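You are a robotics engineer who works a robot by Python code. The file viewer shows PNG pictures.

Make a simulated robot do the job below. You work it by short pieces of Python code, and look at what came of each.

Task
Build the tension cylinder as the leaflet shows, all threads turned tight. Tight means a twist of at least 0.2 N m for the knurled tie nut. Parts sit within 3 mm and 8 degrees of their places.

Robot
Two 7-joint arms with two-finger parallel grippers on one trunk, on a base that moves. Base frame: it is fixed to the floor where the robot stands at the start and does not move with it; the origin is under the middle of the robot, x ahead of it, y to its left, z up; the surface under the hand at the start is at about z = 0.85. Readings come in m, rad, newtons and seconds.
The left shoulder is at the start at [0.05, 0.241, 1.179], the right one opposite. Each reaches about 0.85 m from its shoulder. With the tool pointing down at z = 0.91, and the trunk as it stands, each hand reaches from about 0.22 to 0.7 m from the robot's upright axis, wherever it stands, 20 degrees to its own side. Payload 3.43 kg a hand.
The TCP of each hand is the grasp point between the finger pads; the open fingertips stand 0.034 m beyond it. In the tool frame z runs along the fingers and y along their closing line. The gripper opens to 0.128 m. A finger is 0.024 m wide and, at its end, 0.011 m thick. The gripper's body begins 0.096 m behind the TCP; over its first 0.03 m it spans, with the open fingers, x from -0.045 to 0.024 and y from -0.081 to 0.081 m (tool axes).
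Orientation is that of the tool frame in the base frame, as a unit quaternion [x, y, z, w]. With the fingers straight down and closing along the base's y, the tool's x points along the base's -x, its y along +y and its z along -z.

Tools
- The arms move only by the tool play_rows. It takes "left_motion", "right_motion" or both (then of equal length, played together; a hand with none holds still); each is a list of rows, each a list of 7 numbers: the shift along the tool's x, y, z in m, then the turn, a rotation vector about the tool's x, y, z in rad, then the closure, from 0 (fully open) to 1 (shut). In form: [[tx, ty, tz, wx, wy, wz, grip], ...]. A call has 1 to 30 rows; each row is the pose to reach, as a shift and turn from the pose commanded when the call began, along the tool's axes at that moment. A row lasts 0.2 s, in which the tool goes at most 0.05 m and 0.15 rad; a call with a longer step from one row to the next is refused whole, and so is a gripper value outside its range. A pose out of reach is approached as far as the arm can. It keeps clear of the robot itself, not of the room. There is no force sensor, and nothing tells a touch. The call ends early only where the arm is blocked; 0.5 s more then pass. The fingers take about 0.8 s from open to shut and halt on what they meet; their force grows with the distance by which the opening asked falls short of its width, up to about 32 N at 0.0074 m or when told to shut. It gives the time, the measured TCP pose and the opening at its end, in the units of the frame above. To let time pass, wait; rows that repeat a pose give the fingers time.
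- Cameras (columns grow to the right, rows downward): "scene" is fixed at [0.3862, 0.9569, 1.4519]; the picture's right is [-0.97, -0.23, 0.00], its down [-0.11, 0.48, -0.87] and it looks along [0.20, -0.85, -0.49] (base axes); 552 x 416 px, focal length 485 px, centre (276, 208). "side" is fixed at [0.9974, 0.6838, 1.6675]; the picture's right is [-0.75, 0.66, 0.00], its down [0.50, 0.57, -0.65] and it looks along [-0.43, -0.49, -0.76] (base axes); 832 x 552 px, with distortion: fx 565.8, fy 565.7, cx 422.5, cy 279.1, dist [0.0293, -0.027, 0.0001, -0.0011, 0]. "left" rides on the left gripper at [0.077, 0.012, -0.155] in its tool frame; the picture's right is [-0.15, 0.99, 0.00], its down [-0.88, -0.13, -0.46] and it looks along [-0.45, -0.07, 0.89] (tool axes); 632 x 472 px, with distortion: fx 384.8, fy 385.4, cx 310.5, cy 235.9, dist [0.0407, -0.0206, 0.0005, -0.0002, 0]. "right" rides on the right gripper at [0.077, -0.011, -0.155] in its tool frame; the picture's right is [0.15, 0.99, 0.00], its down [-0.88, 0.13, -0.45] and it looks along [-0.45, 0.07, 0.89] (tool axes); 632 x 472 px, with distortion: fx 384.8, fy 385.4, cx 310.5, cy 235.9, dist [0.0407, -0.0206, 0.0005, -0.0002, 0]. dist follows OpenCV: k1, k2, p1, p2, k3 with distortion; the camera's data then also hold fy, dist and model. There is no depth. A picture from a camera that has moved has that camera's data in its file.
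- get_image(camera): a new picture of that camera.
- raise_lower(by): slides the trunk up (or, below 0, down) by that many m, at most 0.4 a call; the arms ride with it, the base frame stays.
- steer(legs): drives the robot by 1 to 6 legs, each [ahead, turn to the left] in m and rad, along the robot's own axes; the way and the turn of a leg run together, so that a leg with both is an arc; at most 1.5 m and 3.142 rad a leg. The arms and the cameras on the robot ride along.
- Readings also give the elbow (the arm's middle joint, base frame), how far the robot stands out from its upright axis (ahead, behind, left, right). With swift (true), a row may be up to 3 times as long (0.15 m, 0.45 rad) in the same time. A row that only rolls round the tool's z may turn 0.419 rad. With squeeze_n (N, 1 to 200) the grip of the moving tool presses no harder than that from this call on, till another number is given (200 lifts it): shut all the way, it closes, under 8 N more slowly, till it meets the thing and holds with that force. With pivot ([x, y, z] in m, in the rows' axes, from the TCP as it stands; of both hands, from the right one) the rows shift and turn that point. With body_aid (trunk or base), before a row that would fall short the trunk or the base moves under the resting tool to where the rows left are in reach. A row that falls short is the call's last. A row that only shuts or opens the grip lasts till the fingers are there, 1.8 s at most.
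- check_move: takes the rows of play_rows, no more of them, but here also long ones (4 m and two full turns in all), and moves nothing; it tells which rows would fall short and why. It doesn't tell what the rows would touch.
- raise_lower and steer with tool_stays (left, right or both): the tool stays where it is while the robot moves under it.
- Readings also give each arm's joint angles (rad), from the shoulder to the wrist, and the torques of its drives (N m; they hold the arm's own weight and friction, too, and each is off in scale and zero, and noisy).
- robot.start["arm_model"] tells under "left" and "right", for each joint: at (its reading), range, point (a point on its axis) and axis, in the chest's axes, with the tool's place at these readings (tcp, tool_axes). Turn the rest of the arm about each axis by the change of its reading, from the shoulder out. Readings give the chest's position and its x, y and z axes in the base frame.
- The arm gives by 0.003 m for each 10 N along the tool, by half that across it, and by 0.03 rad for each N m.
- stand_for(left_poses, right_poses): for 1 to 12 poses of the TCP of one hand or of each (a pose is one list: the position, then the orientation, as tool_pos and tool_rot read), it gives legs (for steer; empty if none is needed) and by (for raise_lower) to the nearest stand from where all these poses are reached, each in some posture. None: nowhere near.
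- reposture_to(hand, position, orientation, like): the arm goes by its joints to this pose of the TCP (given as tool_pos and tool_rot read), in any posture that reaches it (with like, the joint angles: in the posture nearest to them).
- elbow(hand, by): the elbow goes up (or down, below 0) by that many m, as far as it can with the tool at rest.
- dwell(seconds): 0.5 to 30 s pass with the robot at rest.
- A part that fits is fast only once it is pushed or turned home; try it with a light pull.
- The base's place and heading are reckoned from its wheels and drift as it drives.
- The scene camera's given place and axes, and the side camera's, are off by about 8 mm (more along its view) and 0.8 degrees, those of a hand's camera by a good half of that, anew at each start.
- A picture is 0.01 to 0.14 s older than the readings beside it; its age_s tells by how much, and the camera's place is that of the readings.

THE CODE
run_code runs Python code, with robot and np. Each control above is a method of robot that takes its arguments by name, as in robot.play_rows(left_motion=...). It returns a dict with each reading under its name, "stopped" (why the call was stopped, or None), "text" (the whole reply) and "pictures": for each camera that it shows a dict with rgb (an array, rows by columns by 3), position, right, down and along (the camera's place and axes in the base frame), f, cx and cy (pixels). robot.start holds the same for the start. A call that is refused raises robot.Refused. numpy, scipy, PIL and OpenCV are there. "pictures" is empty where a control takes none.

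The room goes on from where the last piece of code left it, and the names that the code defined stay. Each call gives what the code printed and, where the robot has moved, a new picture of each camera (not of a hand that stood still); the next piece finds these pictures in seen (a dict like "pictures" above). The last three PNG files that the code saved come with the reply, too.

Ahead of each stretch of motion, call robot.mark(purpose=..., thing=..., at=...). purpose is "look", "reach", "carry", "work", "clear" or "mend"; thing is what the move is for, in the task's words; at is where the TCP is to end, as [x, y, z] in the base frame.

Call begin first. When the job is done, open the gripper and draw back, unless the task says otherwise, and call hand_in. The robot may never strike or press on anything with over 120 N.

Request:
begin()

```text
The code runs in /workdir/runs/start0.
t: 0.0
left_tool_pos: [0.2869, 0.2377, 1.1398]
left_tool_rot: [-0.001, 1.0, 0.001, 0.001]
left_gripper_width: 0.128
left_joint angles: [-0.185, 2.246, 0.761, 2.215, -0.754, 1.517, -2.187]
left_joint torques: [5.23, 5.09, 4.41, -4.88, -0.03, 0.09, 0.02]
left_elbow: [0.1018, 0.4767, 1.379]
right_tool_pos: [0.4357, -0.0592, 1.1648]
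right_tool_rot: [0.0, 1.0, 0.0, 0.001]
right_gripper_width: 0.1281
right_joint angles: [1.991, 0.321, -1.424, 1.459, -1.189, 1.876, -1.915]
right_joint torques: [12.17, 0.7, 4.97, -2.25, -0.06, -0.11, 0.18]
right_elbow: [0.3229, -0.3211, 1.3036]
trunk travel left (down, up): [-0.35, 0.051]
robot x, y, heading: [0.0003, -0.0009, 0.002]
stands out: [0.481, 0.28, 0.545, 0.384]
chest position: [-0.0003, -0.0002, 1.1785]
chest axes: [[1.0, 0.0, 0.0], [0.0, 1.0, 0.0], [0.0, 0.0, 1.0]]
at 0 s; pictures: scene, right, left, side
```

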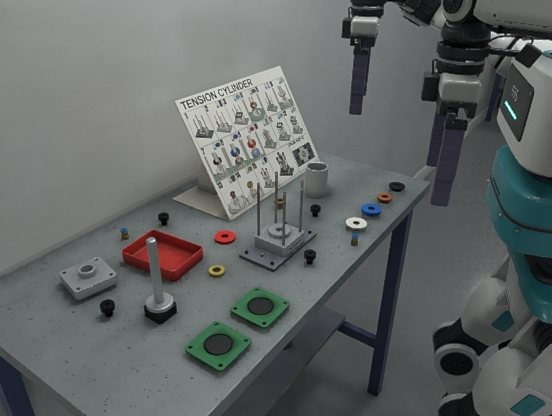

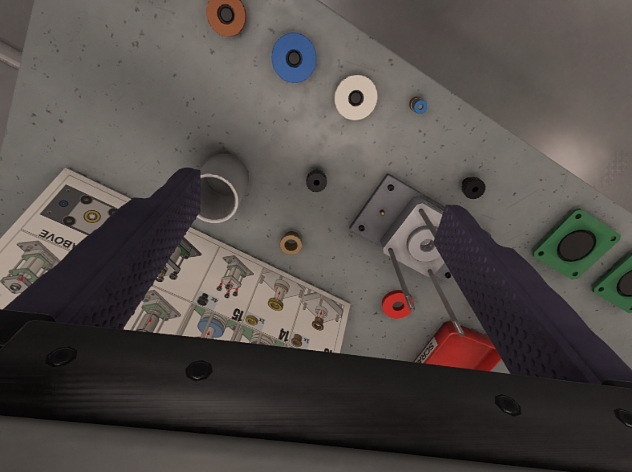

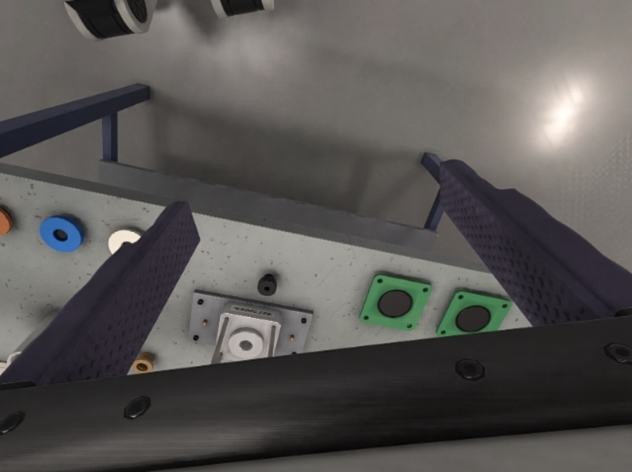

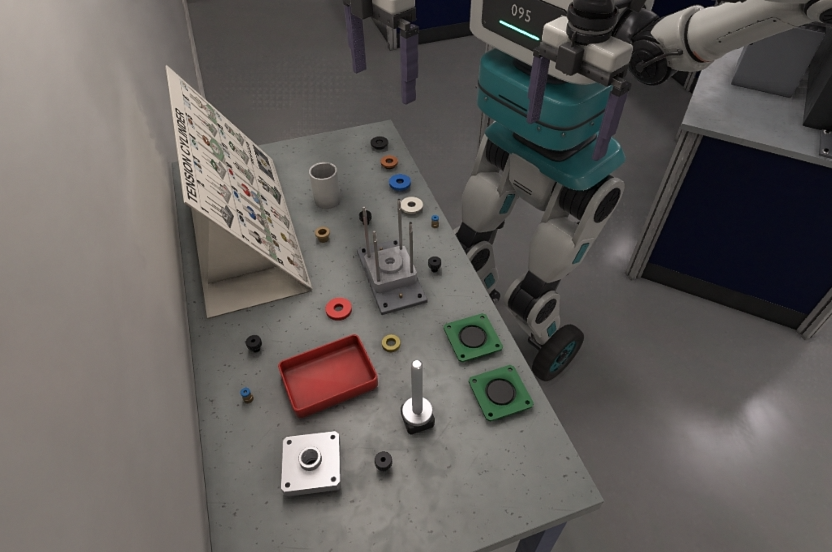

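```python
import cv2, numpy as np, os
from PIL import Image
print(robot.start.keys())
P=robot.start['pictures']
for k,v in P.items():
    print(k,{a:(b if a!='rgb' else b.shape) for a,b in v.items()})
    Image.fromarray(v['rgb']).save(f'start_{k}.png')
print(robot.start['arm_model'])
print(robot.start['text'])
def crop(rgb,x0,y0,x1,y1,s,name,rot=0):
    im=Image.fromarray(rgb).crop((x0,y0,x1,y1)).resize((int((x1-x0)*s),int((y1-y0)*s)),Image.LANCZOS)
    if rot: im=im.rotate(rot,expand=True)
    im.save(name)
crop(P['scene']['rgb'],160,55,340,230,6,'c1.png')
crop(P['side']['rgb'],220,120,560,520,3,'c2.png')
crop(P['right']['rgb'],0,150,400,360,3,'c3.png',180)
print(os.getcwd())
```

```text
dict_keys(['stopped', 'text', 't', 'left_tool_pos', 'left_tool_rot', 'left_gripper_width', 'left_joint angles', 'left_joint torques', 'left_elbow', 'right_tool_pos', 'right_tool_rot', 'right_gripper_width', 'right_joint angles', 'right_joint torques', 'right_elbow', 'trunk travel left (down, up)', 'robot x, y, heading', 'stands out', 'chest position', 'chest axes', 'pictures', 'arm_model'])
scene {'position': array([0.3862, 0.9569, 1.4519]), 'right': array([-0.9737, -0.2276,  0.    ]), 'down': array([-0.1111,  0.4753, -0.8728]), 'along': array([ 0.1987, -0.8499, -0.4881]), 'f': 484.9, 'cx': 276.0, 'cy': 208.0, 'age_s': 0.075, 'rgb': (416, 552, 3)}
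right {'position': array([ 0.3603, -0.0706,  1.3217]), 'right': array([-1.456e-01,  9.894e-01,  9.000e-04]), 'down': array([0.8798, 0.1292, 0.4576]), 'along': array([ 0.4527,  0.0674, -0.8891]), 'f': 384.8, 'cx': 310.5, 'cy': 235.9, 'fy': 385.4, 'dist': array([ 0.0407, -0.0206,  0.0005, -0.0002,  0.    ]), 'model': 'radial', 'age_s': 0.036, 'rgb': (472, 632, 3)}
left {'position': array([0.2087, 0.2496, 1.2957]), 'right': array([ 1.449e-01,  9.895e-01, -7.000e-04]), 'down': array([ 0.8803, -0.1286,  0.4567]), 'along': array([ 0.4518, -0.0667, -0.8896]), 'f': 384.8, 'cx': 310.5, 'cy': 235.9, 'fy': 385.4, 'dist': array([ 0.0407, -0.0206,  0.0005, -0.0002,  0.    ]), 'model': 'radial', 'age_s': 0.02, 'rgb': (472, 632, 3)}
side {'position': array([0.9974, 0.6838, 1.6675]), 'right': array([-0.7512,  0.66  ,  0.    ]), 'down': array([ 0.4992,  0.5682, -0.6542]), 'along': array([-0.4318, -0.4914, -0.7563]), 'f': 565.8, 'cx': 422.5, 'cy': 279.1, 'fy': 565.7, 'dist': array([ 0.0293, -0.027 ,  0.0001, -0.0011,  0.    ]), 'model': 'radial', 'age_s': 0.096, 'rgb': (552, 832, 3)}
{'left': {'at': [-0.18535, 2.24537, 0.76114, 2.21535, -0.75328, 1.51739, -2.18777], 'range': [[-1.15192, 2.96706], [-0.40143, 2.56563], [-2.56563, 2.56563], [0.03491, 2.51327], [-2.86234, 2.86234], [-2.00713, 2.00713], [-3.00197, 3.00197]], 'point': [[0.05, 0.1768, 0.0], [0.05, 0.2412, 0.0], [0.0607, 0.3138, 0.0571], [0.1019, 0.4746, 0.1982], [0.1691, 0.4038, 0.2078], [0.2872, 0.2378, 0.1971], [0.2872, 0.2378, 0.1421]], 'axis': [[0.0, -1.0, 0.0], [0.9829, 0.0, -0.1843], [-0.1151, -0.7809, -0.6139], [0.5738, 0.4522, -0.6828], [-0.579, 0.8136, 0.0523], [0.8148, 0.5798, 0.0004], [-0.0009, 0.0006, 1.0]], 'slides': [False, False, False, False, False, False, False], 'tcp': [0.2874, 0.2377, -0.0389], 'tool_axes': [[-1.0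, -0.0016, -0.0009], [-0.0016, 1.0, -0.0006], [0.0009, -0.0006, -1.0]]}, 'right': {'at': [1.99125, 0.32132, -1.42401, 1.45892, -1.18874, 1.87658, -1.91375], 'range': [[-1.15192, 2.96706], [-0.40143, 2.56563], [-2.56563, 2.56563], [0.03491, 2.51327], [-2.86234, 2.86234], [-2.00713, 2.00713], [-3.00197, 3.00197]], 'point': [[0.05, -0.1767, 0.0], [0.05, -0.2411, 0.0], [0.1306, -0.2705, 0.036], [0.323, -0.3203, 0.1253], [0.3705, -0.2425, 0.1614], [0.436, -0.0594, 0.2231], [0.436, -0.0593, 0.1681]], 'axis': [[0.0, -1.0, 0.0], [0.4081, 0.0, -0.9129], [0.8662, -0.3158, 0.3872], [-0.4459, -0.1387, 0.8843], [0.3208, 0.8975, 0.3026], [-0.9416, 0.3367, -0.0004], [0.0009, 0.0013, -1.0]], 'slides': [False, False, False, False, False, False, False], 'tcp': [0.4362, -0.0591, -0.0129], 'tool_axes': [[-1.0, 0.0004, -0.0009], [0.0004, 1.0, 0.0013], [0.0009, 0.0013, -1.0]]}}
t: 0.0
left_tool_pos: [0.2869, 0.2377, 1.1398]
left_tool_rot: [-0.001, 1.0, 0.001, 0.001]
left_gripper_width: 0.128
left_joint angles: [-0.185, 2.246, 0.761, 2.215, -0.754, 1.517, -2.187]
left_joint torques: [5.23, 5.09, 4.41, -4.88, -0.03, 0.09, 0.02]
left_elbow: [0.1018, 0.4767, 1.379]
right_tool_pos: [0.4357, -0.0592, 1.1648]
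right_tool_rot: [0.0, 1.0, 0.0, 0.001]
right_gripper_width: 0.1281
right_joint angles: [1.991, 0.321, -1.424, 1.459, -1.189, 1.876, -1.915]
right_joint torques: [12.17, 0.7, 4.97, -2.25, -0.06, -0.11, 0.18]
right_elbow: [0.3229, -0.3211, 1.3036]
trunk travel left (down, up): [-0.35, 0.051]
robot x, y, heading: [0.0003, -0.0009, 0.002]
stands out: [0.481, 0.28, 0.545, 0.384]
chest position: [-0.0003, -0.0002, 1.1785]
chest axes: [[1.0, 0.0, 0.0], [0.0, 1.0, 0.0], [0.0, 0.0, 1.0]]
/workdir/runs/start0
at 0 s; pictures: c1.png, c2.png, c3.png
```

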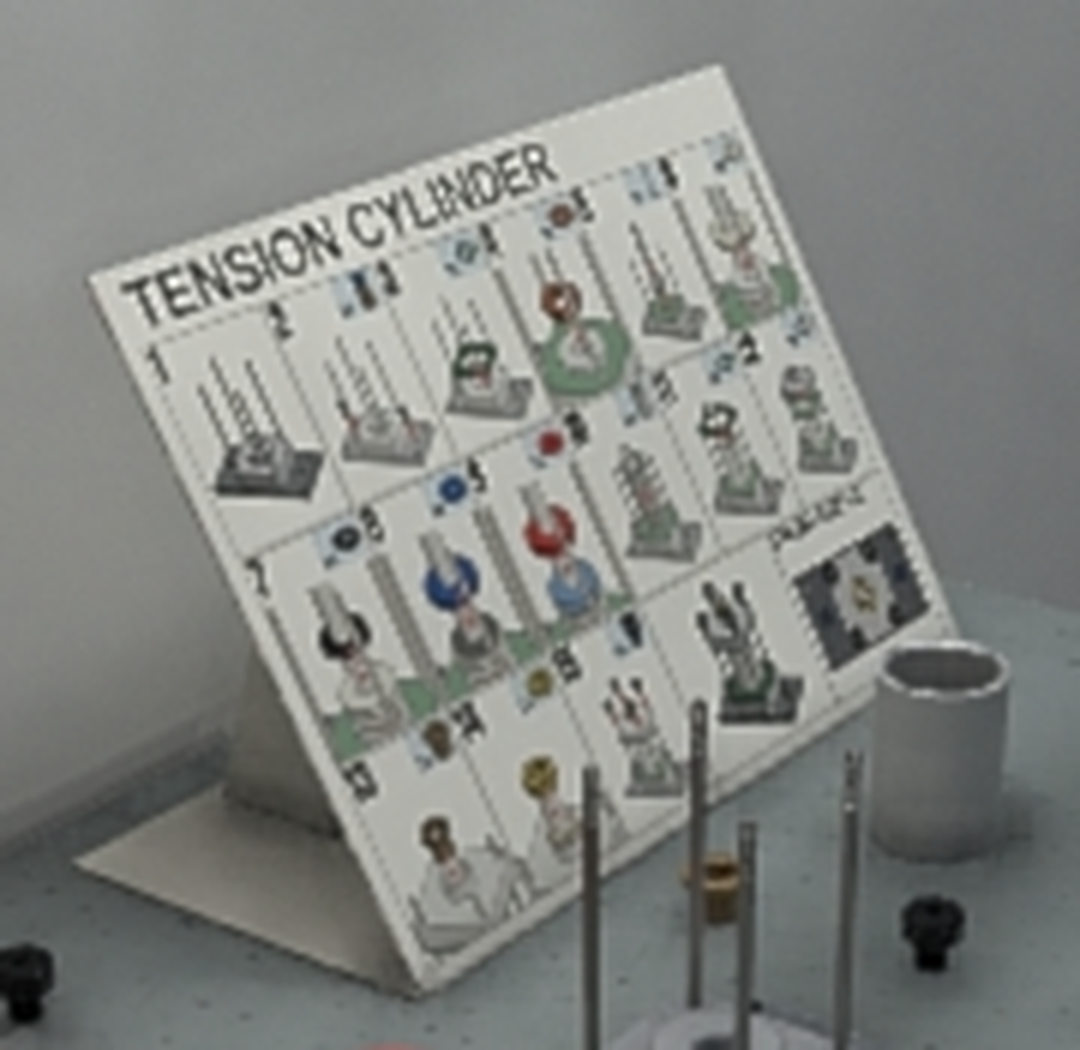

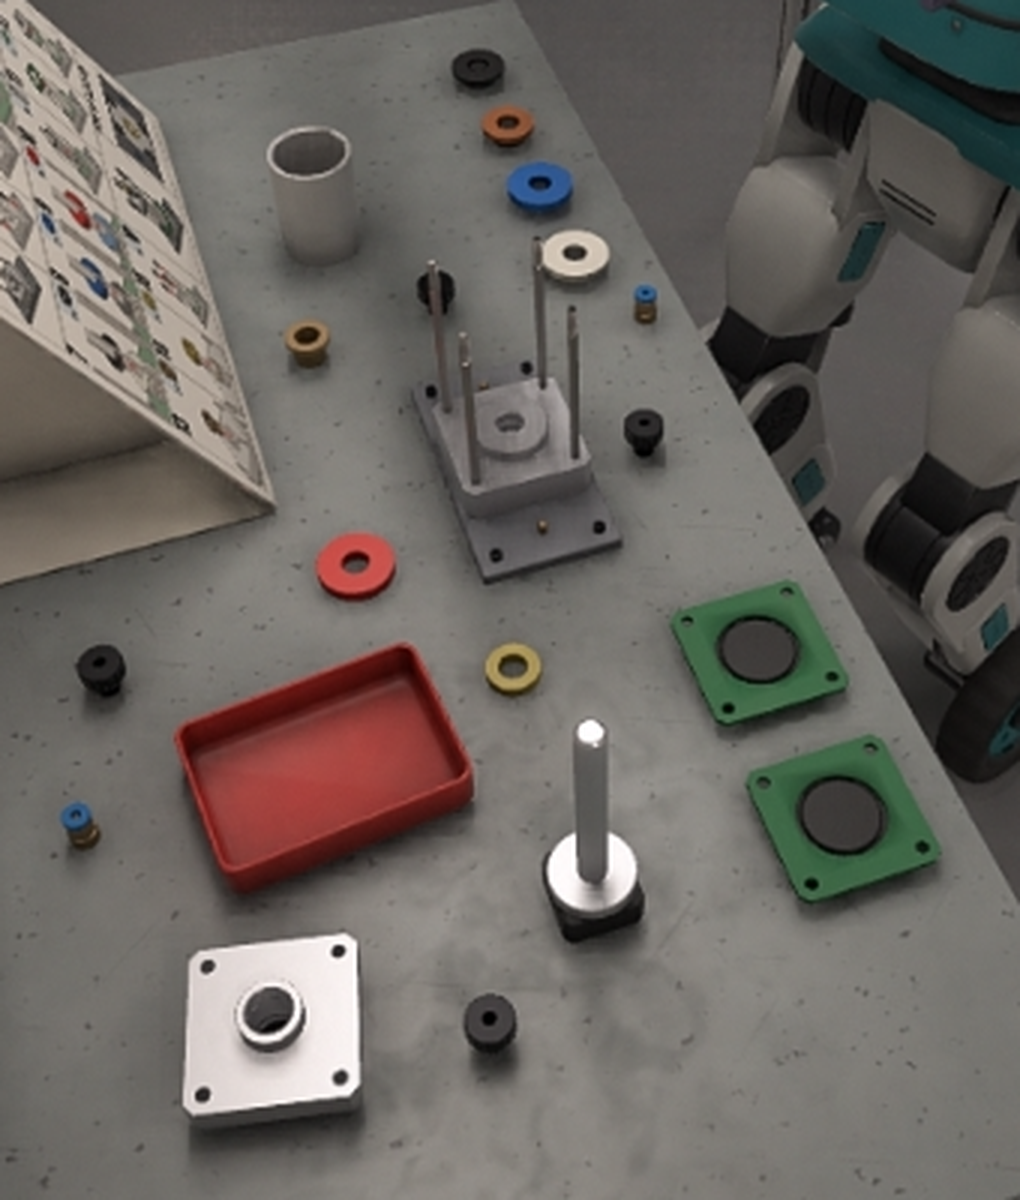

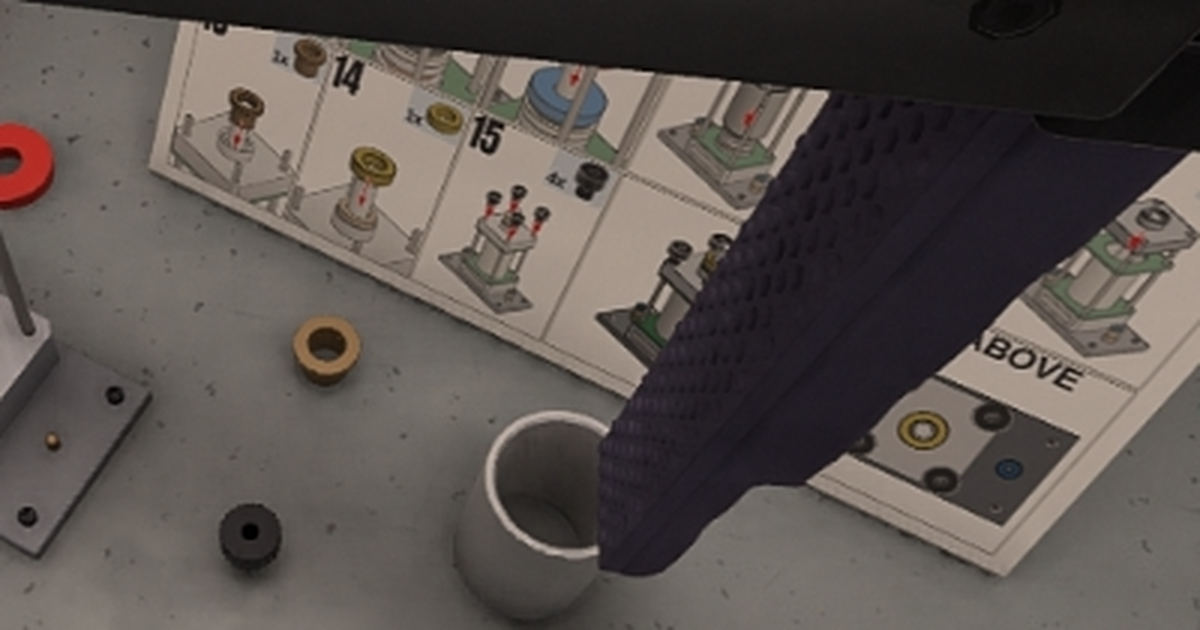

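```python
from scipy.spatial.transform import Rotation as Rot
def camK(c):
    return np.array([[c['f'],0,c['cx']],[0,c.get('fy',c['f']),c['cy']],[0,0,1.]]), np.array(c.get('dist',np.zeros(5)),float)
def camR(c):
    R=np.array([c['right'],c['down'],c['along']],float)
    u,s,vt=np.linalg.svd(R); return u@vt   # world->cam
def proj(c,X):
    X=np.asarray(X,float); sh=X.shape[:-1]
    Xc=(X.reshape(-1,3)-c['position'])@camR(c).T
    K,d=camK(c)
    x=Xc[:,0]/Xc[:,2]; y=Xc[:,1]/Xc[:,2]; r2=x*x+y*y
    k=1+d[0]*r2+d[1]*r2*r2+d[4]*r2**3
    xd=x*k+2*d[2]*x*y+d[3]*(r2+2*x*x); yd=y*k+d[2]*(r2+2*y*y)+2*d[3]*x*y
    uv=np.stack([K[0,0]*xd+K[0,2],K[1,1]*yd+K[1,2]],-1)
    uv[(Xc[:,2]<=0)|(r2>2.0)]=-1e4
    return uv.reshape(sh+(2,))
def ray(c,uv):
    K,d=camK(c)
    p=cv2.undistortPoints(np.array(uv,float).reshape(-1,1,2),K,d).reshape(-1,2)
    v=np.c_[p,np.ones(len(p))]@camR(c)
    v/=np.linalg.norm(v,axis=1)[:,None]
    return v[0] if np.ndim(uv)==1 else v
def onz(c,uv,z):
    v=ray(c,uv); t=(z-c['position'][2])/v[...,2]
    return c['position']+v*np.asarray(t)[...,None]
def tri(obs):
    A=np.zeros((3,3));b=np.zeros(3)
    for c,uv in obs:
        v=ray(c,uv);M=np.eye(3)-np.outer(v,v);A+=M;b+=M@c['position']
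    X=np.linalg.solve(A,b)
    return X,[np.round(proj(c,X)-uv,1) for c,uv in obs]
def ortho(c,x0,x1,y0,y1,z,res=0.001,rgb=None):
    # picture up=+x, left=+y
    xs=np.arange(x1,x0,-res); ys=np.arange(y1,y0,-res)
    X=np.stack(list(np.meshgrid(xs,ys,indexing='ij'))+[np.full((len(xs),len(ys)),z)],-1)
    uv=proj(c,X).astype(np.float32)
    return cv2.remap(c['rgb'] if rgb is None else rgb,uv[...,0],uv[...,1],cv2.INTER_CUBIC)
def grid(im,x0,x1,y0,y1,res,step=0.1):
    im=im.copy()
    for x in np.arange(np.ceil(x0/step)*step,x1,step):
        r=int(round((x1-x)/res)); cv2.line(im,(0,r),(im.shape[1],r),(255,255,0),1); cv2.putText(im,f'{x:.3f}',(2,r-2),0,0.4,(255,255,0),1)
    for y in np.arange(np.ceil(y0/step)*step,y1,step):
        r=int(round((y1-y)/res)); cv2.line(im,(r,0),(r,im.shape[0]),(255,255,0),1); cv2.putText(im,f'{y:.3f}',(r+2,12),0,0.4,(255,255,0),1)
    return im
def save(a,n): Image.fromarray(a).save(n)
def avg(cam,n=12):
    acc=None
    for i in range(n):
        r=robot.get_image(camera=cam); c=r['pictures'][cam]
        acc=c['rgb'].astype(float) if acc is None else acc+c['rgb']
    c=dict(c); c['rgb']=np.clip(acc/n+0.5,0,255).astype(np.uint8); return c
S0={k:avg(k,8) for k in ['scene','side','left','right']}
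for k in ['scene','side','right']:
    save(grid(ortho(S0[k],0.2,1.0,-0.5,0.85,0.85),0.2,1.0,-0.5,0.85,0.001),f'o_{k}.png')
```

```text
at 0 s; pictures: o_scene.png, o_side.png, o_right.png
```

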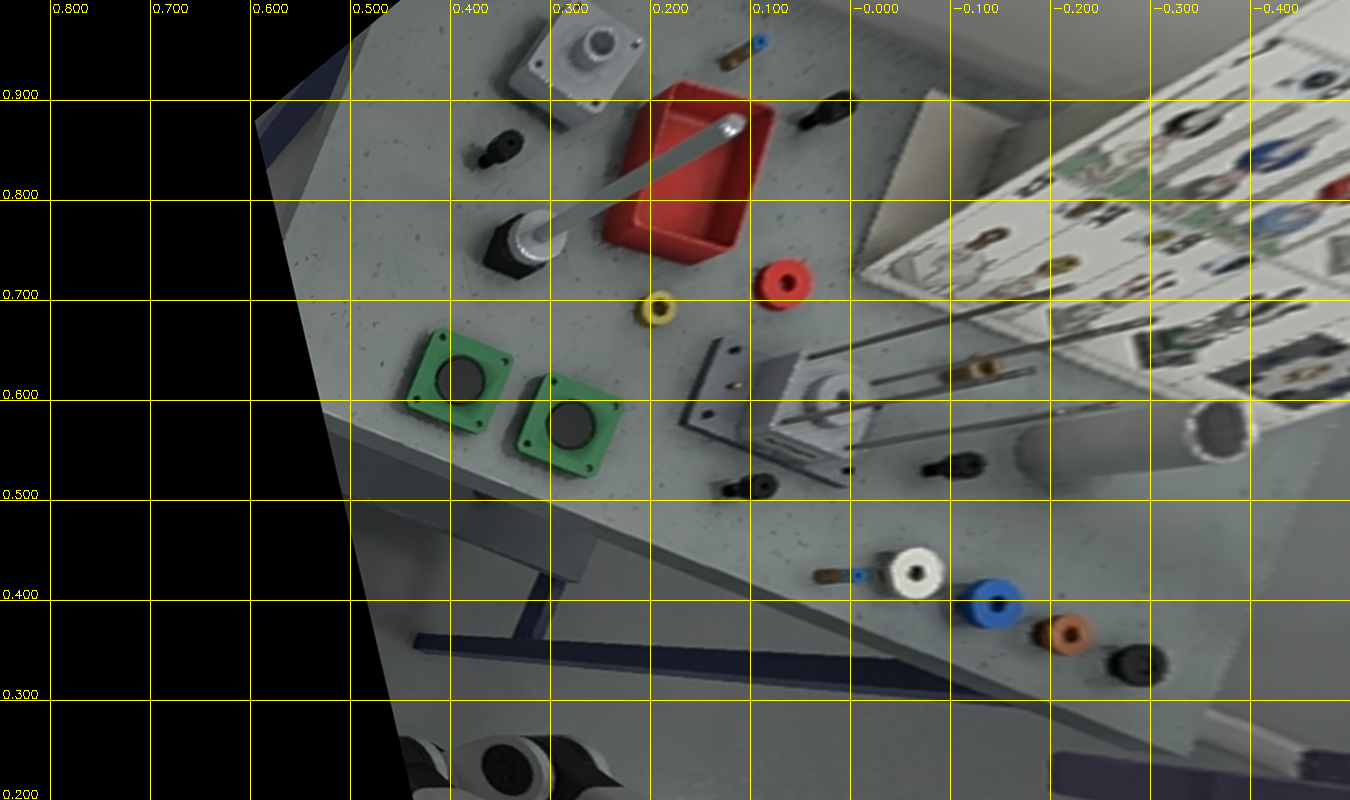

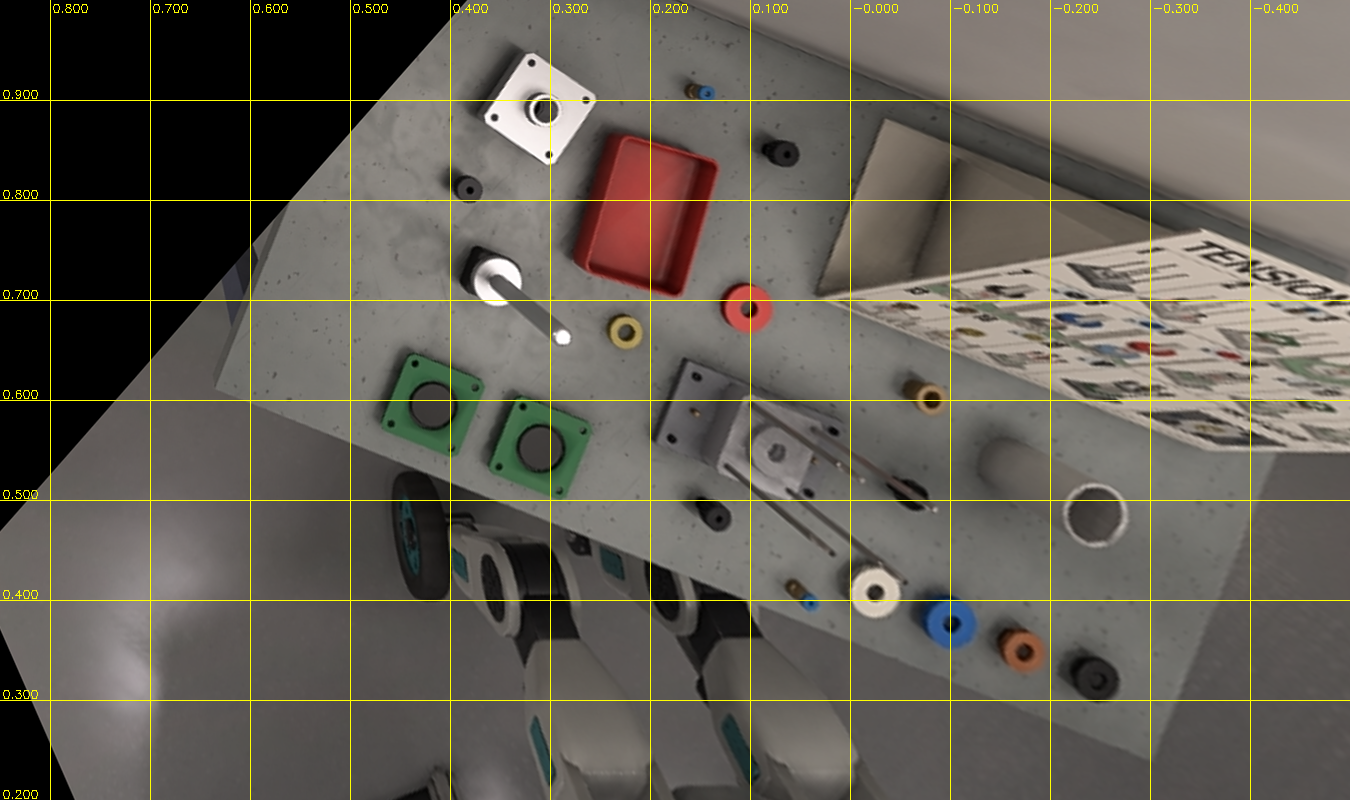

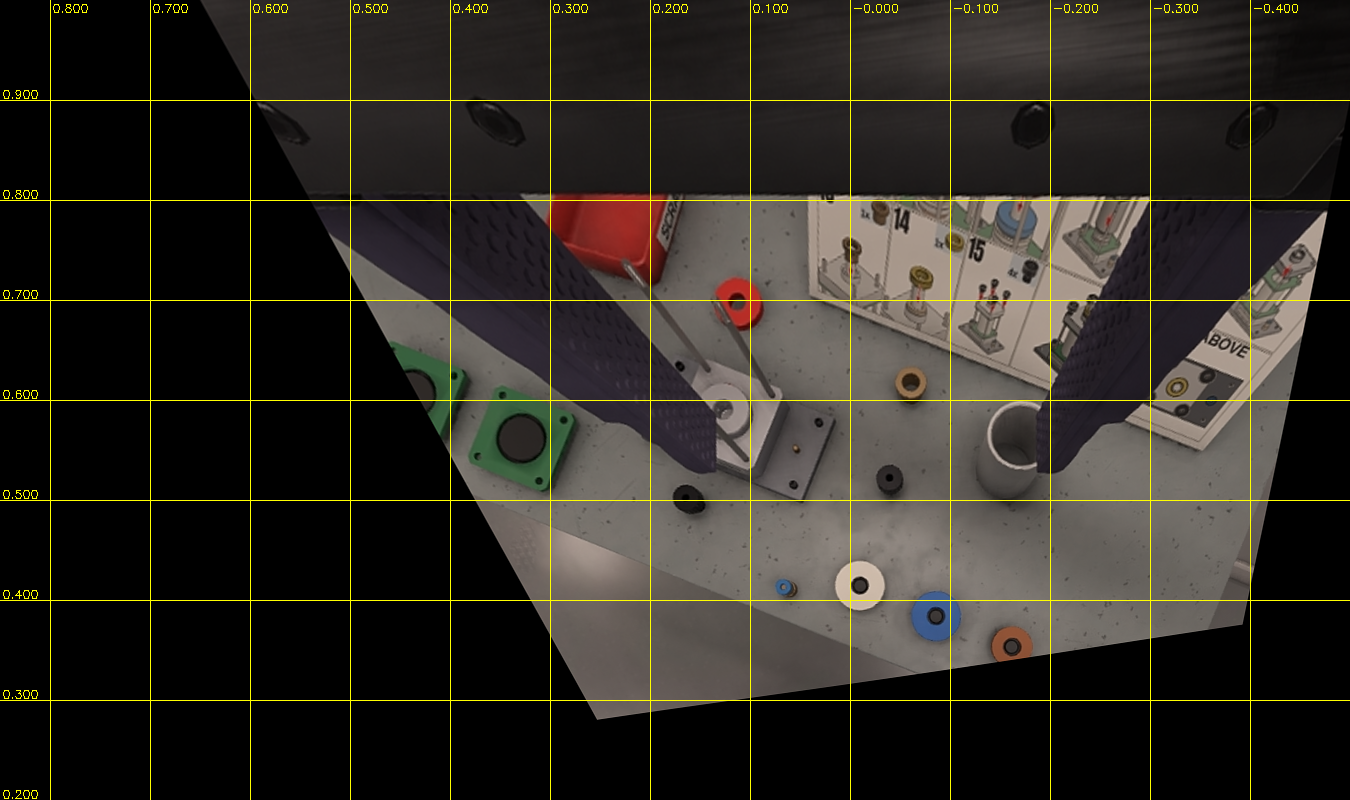

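```python
def zoom(c,x0,y0,x1,y1,s,name,step=10,marks=None,gain=1.0,gamma=1.0,ticks=True):
    rgb=c['rgb'] if isinstance(c,dict) else c
    a=cv2.resize(rgb[y0:y1,x0:x1],None,fx=s,fy=s,interpolation=cv2.INTER_CUBIC)
    a=np.clip(255*(a/255.*gain)**gamma,0,255).astype(np.uint8).copy()
    if ticks:
        for x in range((x0+step-1)//step*step,x1,step):
            p=int((x-x0+0.5)*s); cv2.line(a,(p,0),(p,8),(255,255,0),1); cv2.putText(a,str(x),(p-10,20),0,0.35,(255,255,0),1)
        for y in range((y0+step-1)//step*step,y1,step):
            p=int((y-y0+0.5)*s); cv2.line(a,(0,p),(8,p),(255,255,0),1); cv2.putText(a,str(y),(10,p+4),0,0.35,(255,255,0),1)
    if marks is not None:
        for m in np.reshape(marks,(-1,2)):
            cv2.circle(a,(int(round((m[0]-x0+0.5)*s-0.5)),int(round((m[1]-y0+0.5)*s-0.5))),1,(255,0,255),-1)
    if name: save(a,name)
    return a
zoom(S0['scene'],40,180,320,390,5,'c1.png',20)
zoom(S0['scene'],230,140,430,290,7,'c2.png',10)
zoom(S0['side'],300,120,470,330,6,'c3.png',10)
print(tri([(S0['scene'],(175,100.5)),(S0['side'],(186,201))]))
print(tri([(S0['scene'],(280,65.5)),(S0['side'],(166,66))]))
print(tri([(S0['scene'],(229.5,220)),(S0['side'],(311,288)),(S0['right'],(350,304))]))
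```

```text
(array([ 0.8415431 , -0.00179643,  1.13416258]), [array([-2. ,  2.8]), array([ 0.1, -5.3])])
(array([ 0.69363665, -0.38601881,  1.12961617]), [array([-1.7,  3. ]), array([ 0.1, -5.4])])
(array([0.7063011 , 0.03848801, 0.8670768 ]), [array([2.4, 4.5]), array([-0.6, -2.6]), array([-0.7,  7. ])])
at 0 s; pictures: c1.png, c2.png, c3.png
```

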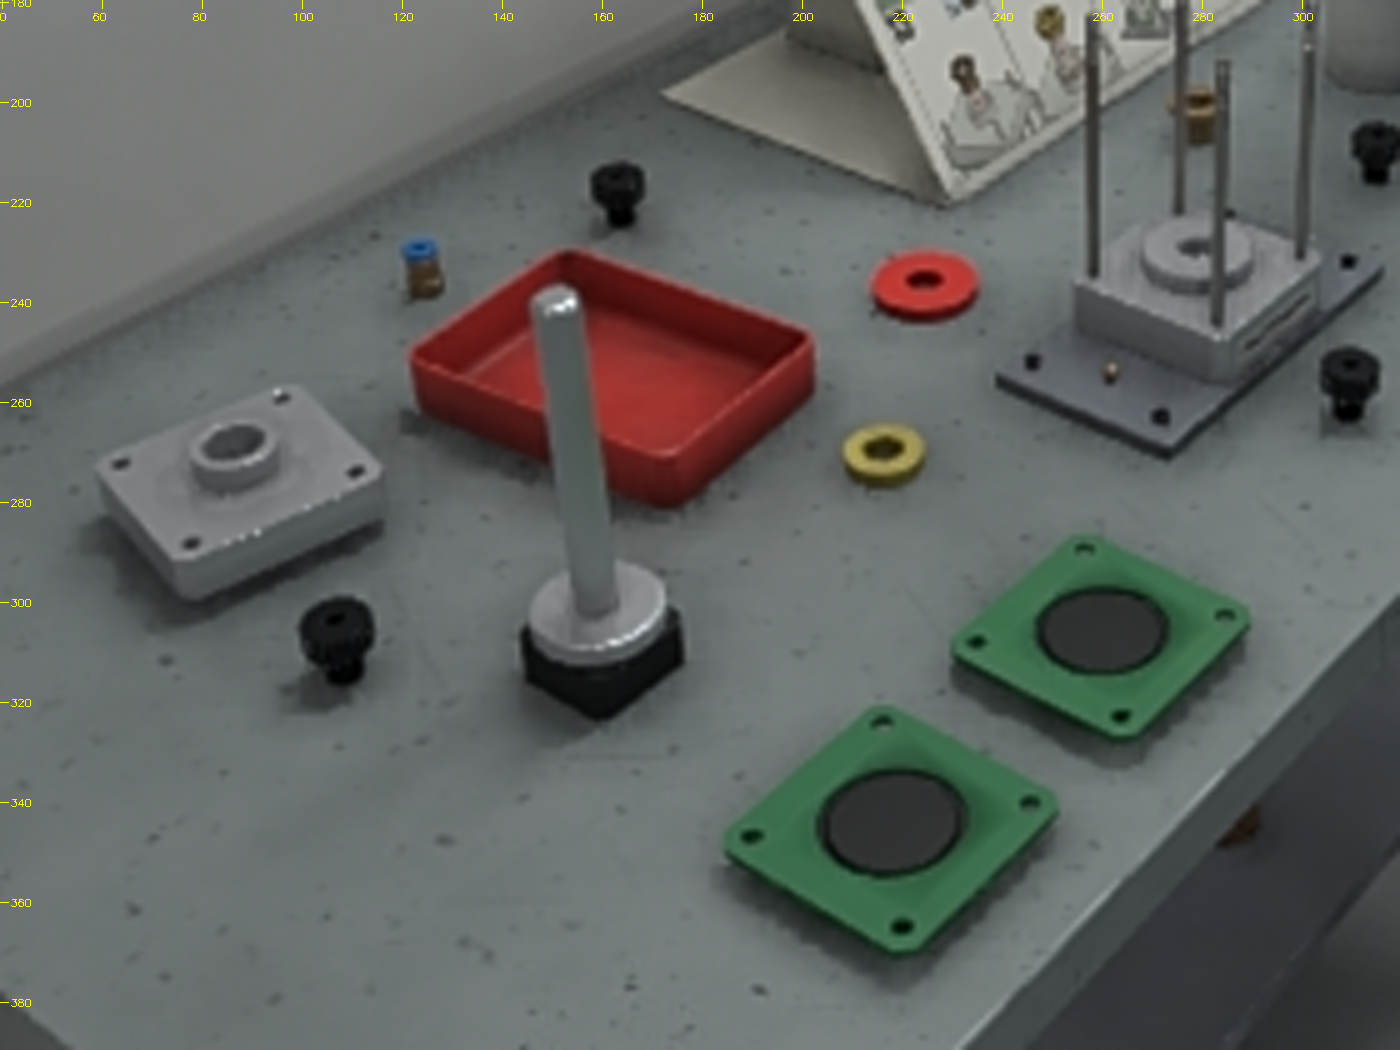

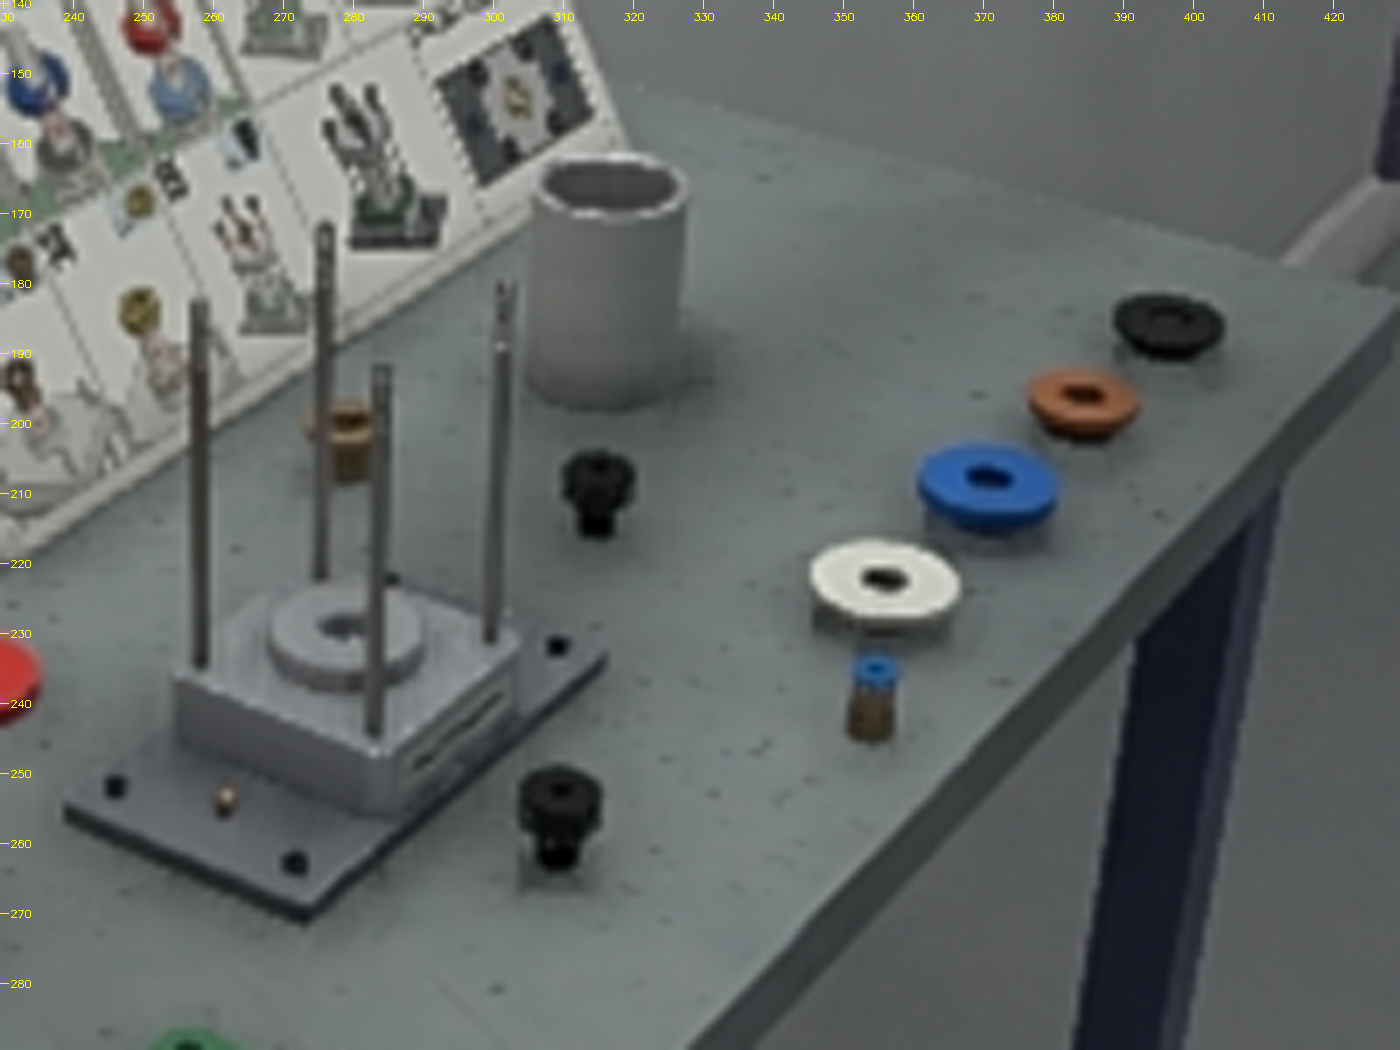

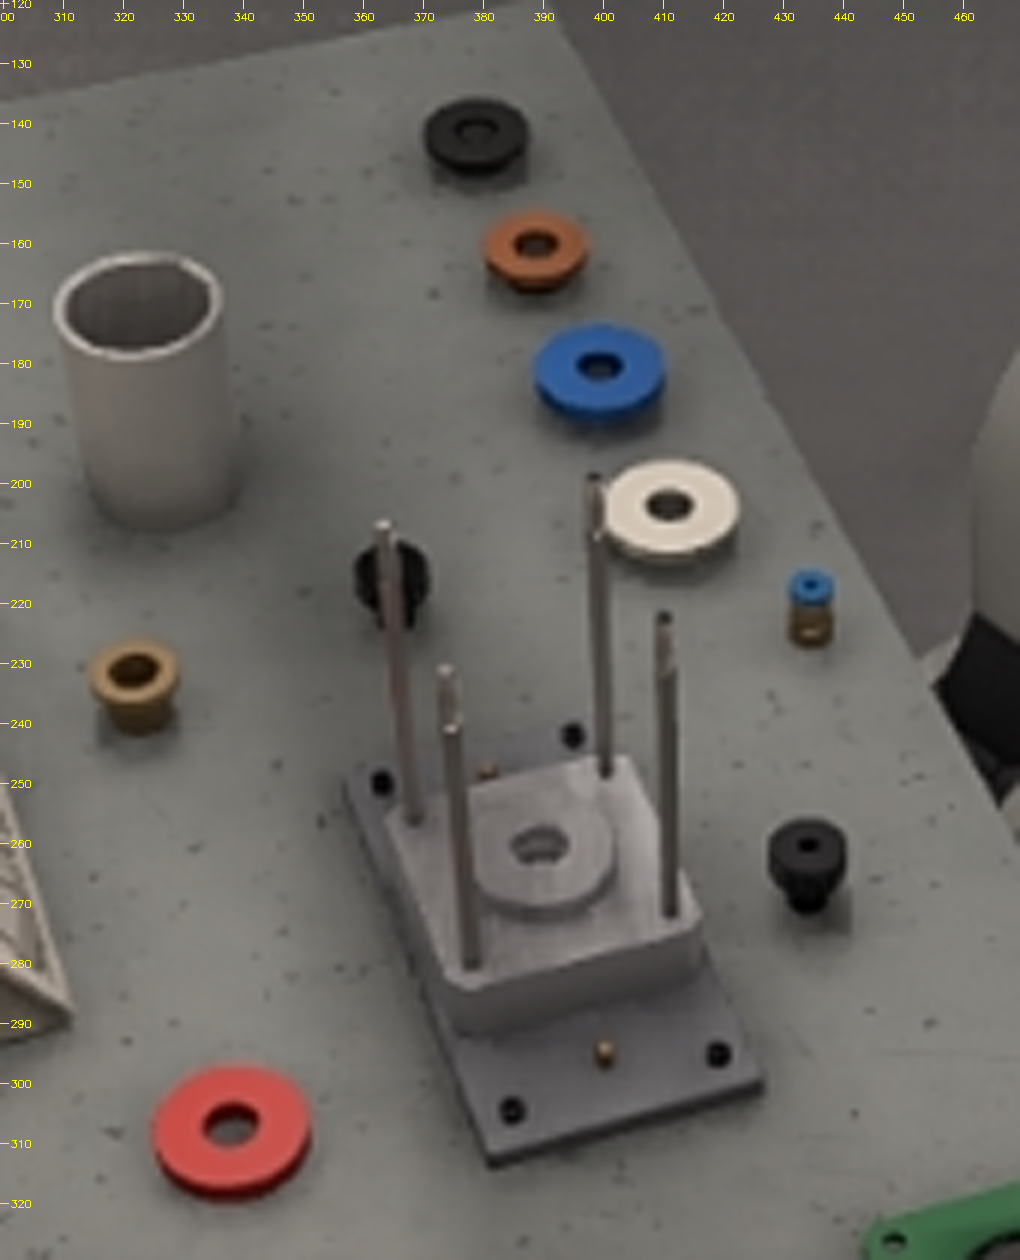

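```python
zoom(S0['scene'],280,0,552,416,3,'c1.png',20,gain=1.3)
zoom(S0['side'],420,0,720,420,3,'c2.png',20,gain=1.3)
zoom(S0['left'],0,0,632,400,2,'c3.png',20,gain=1.3)
```

```text
at 0 s; pictures: c1.png, c2.png, c3.png
```

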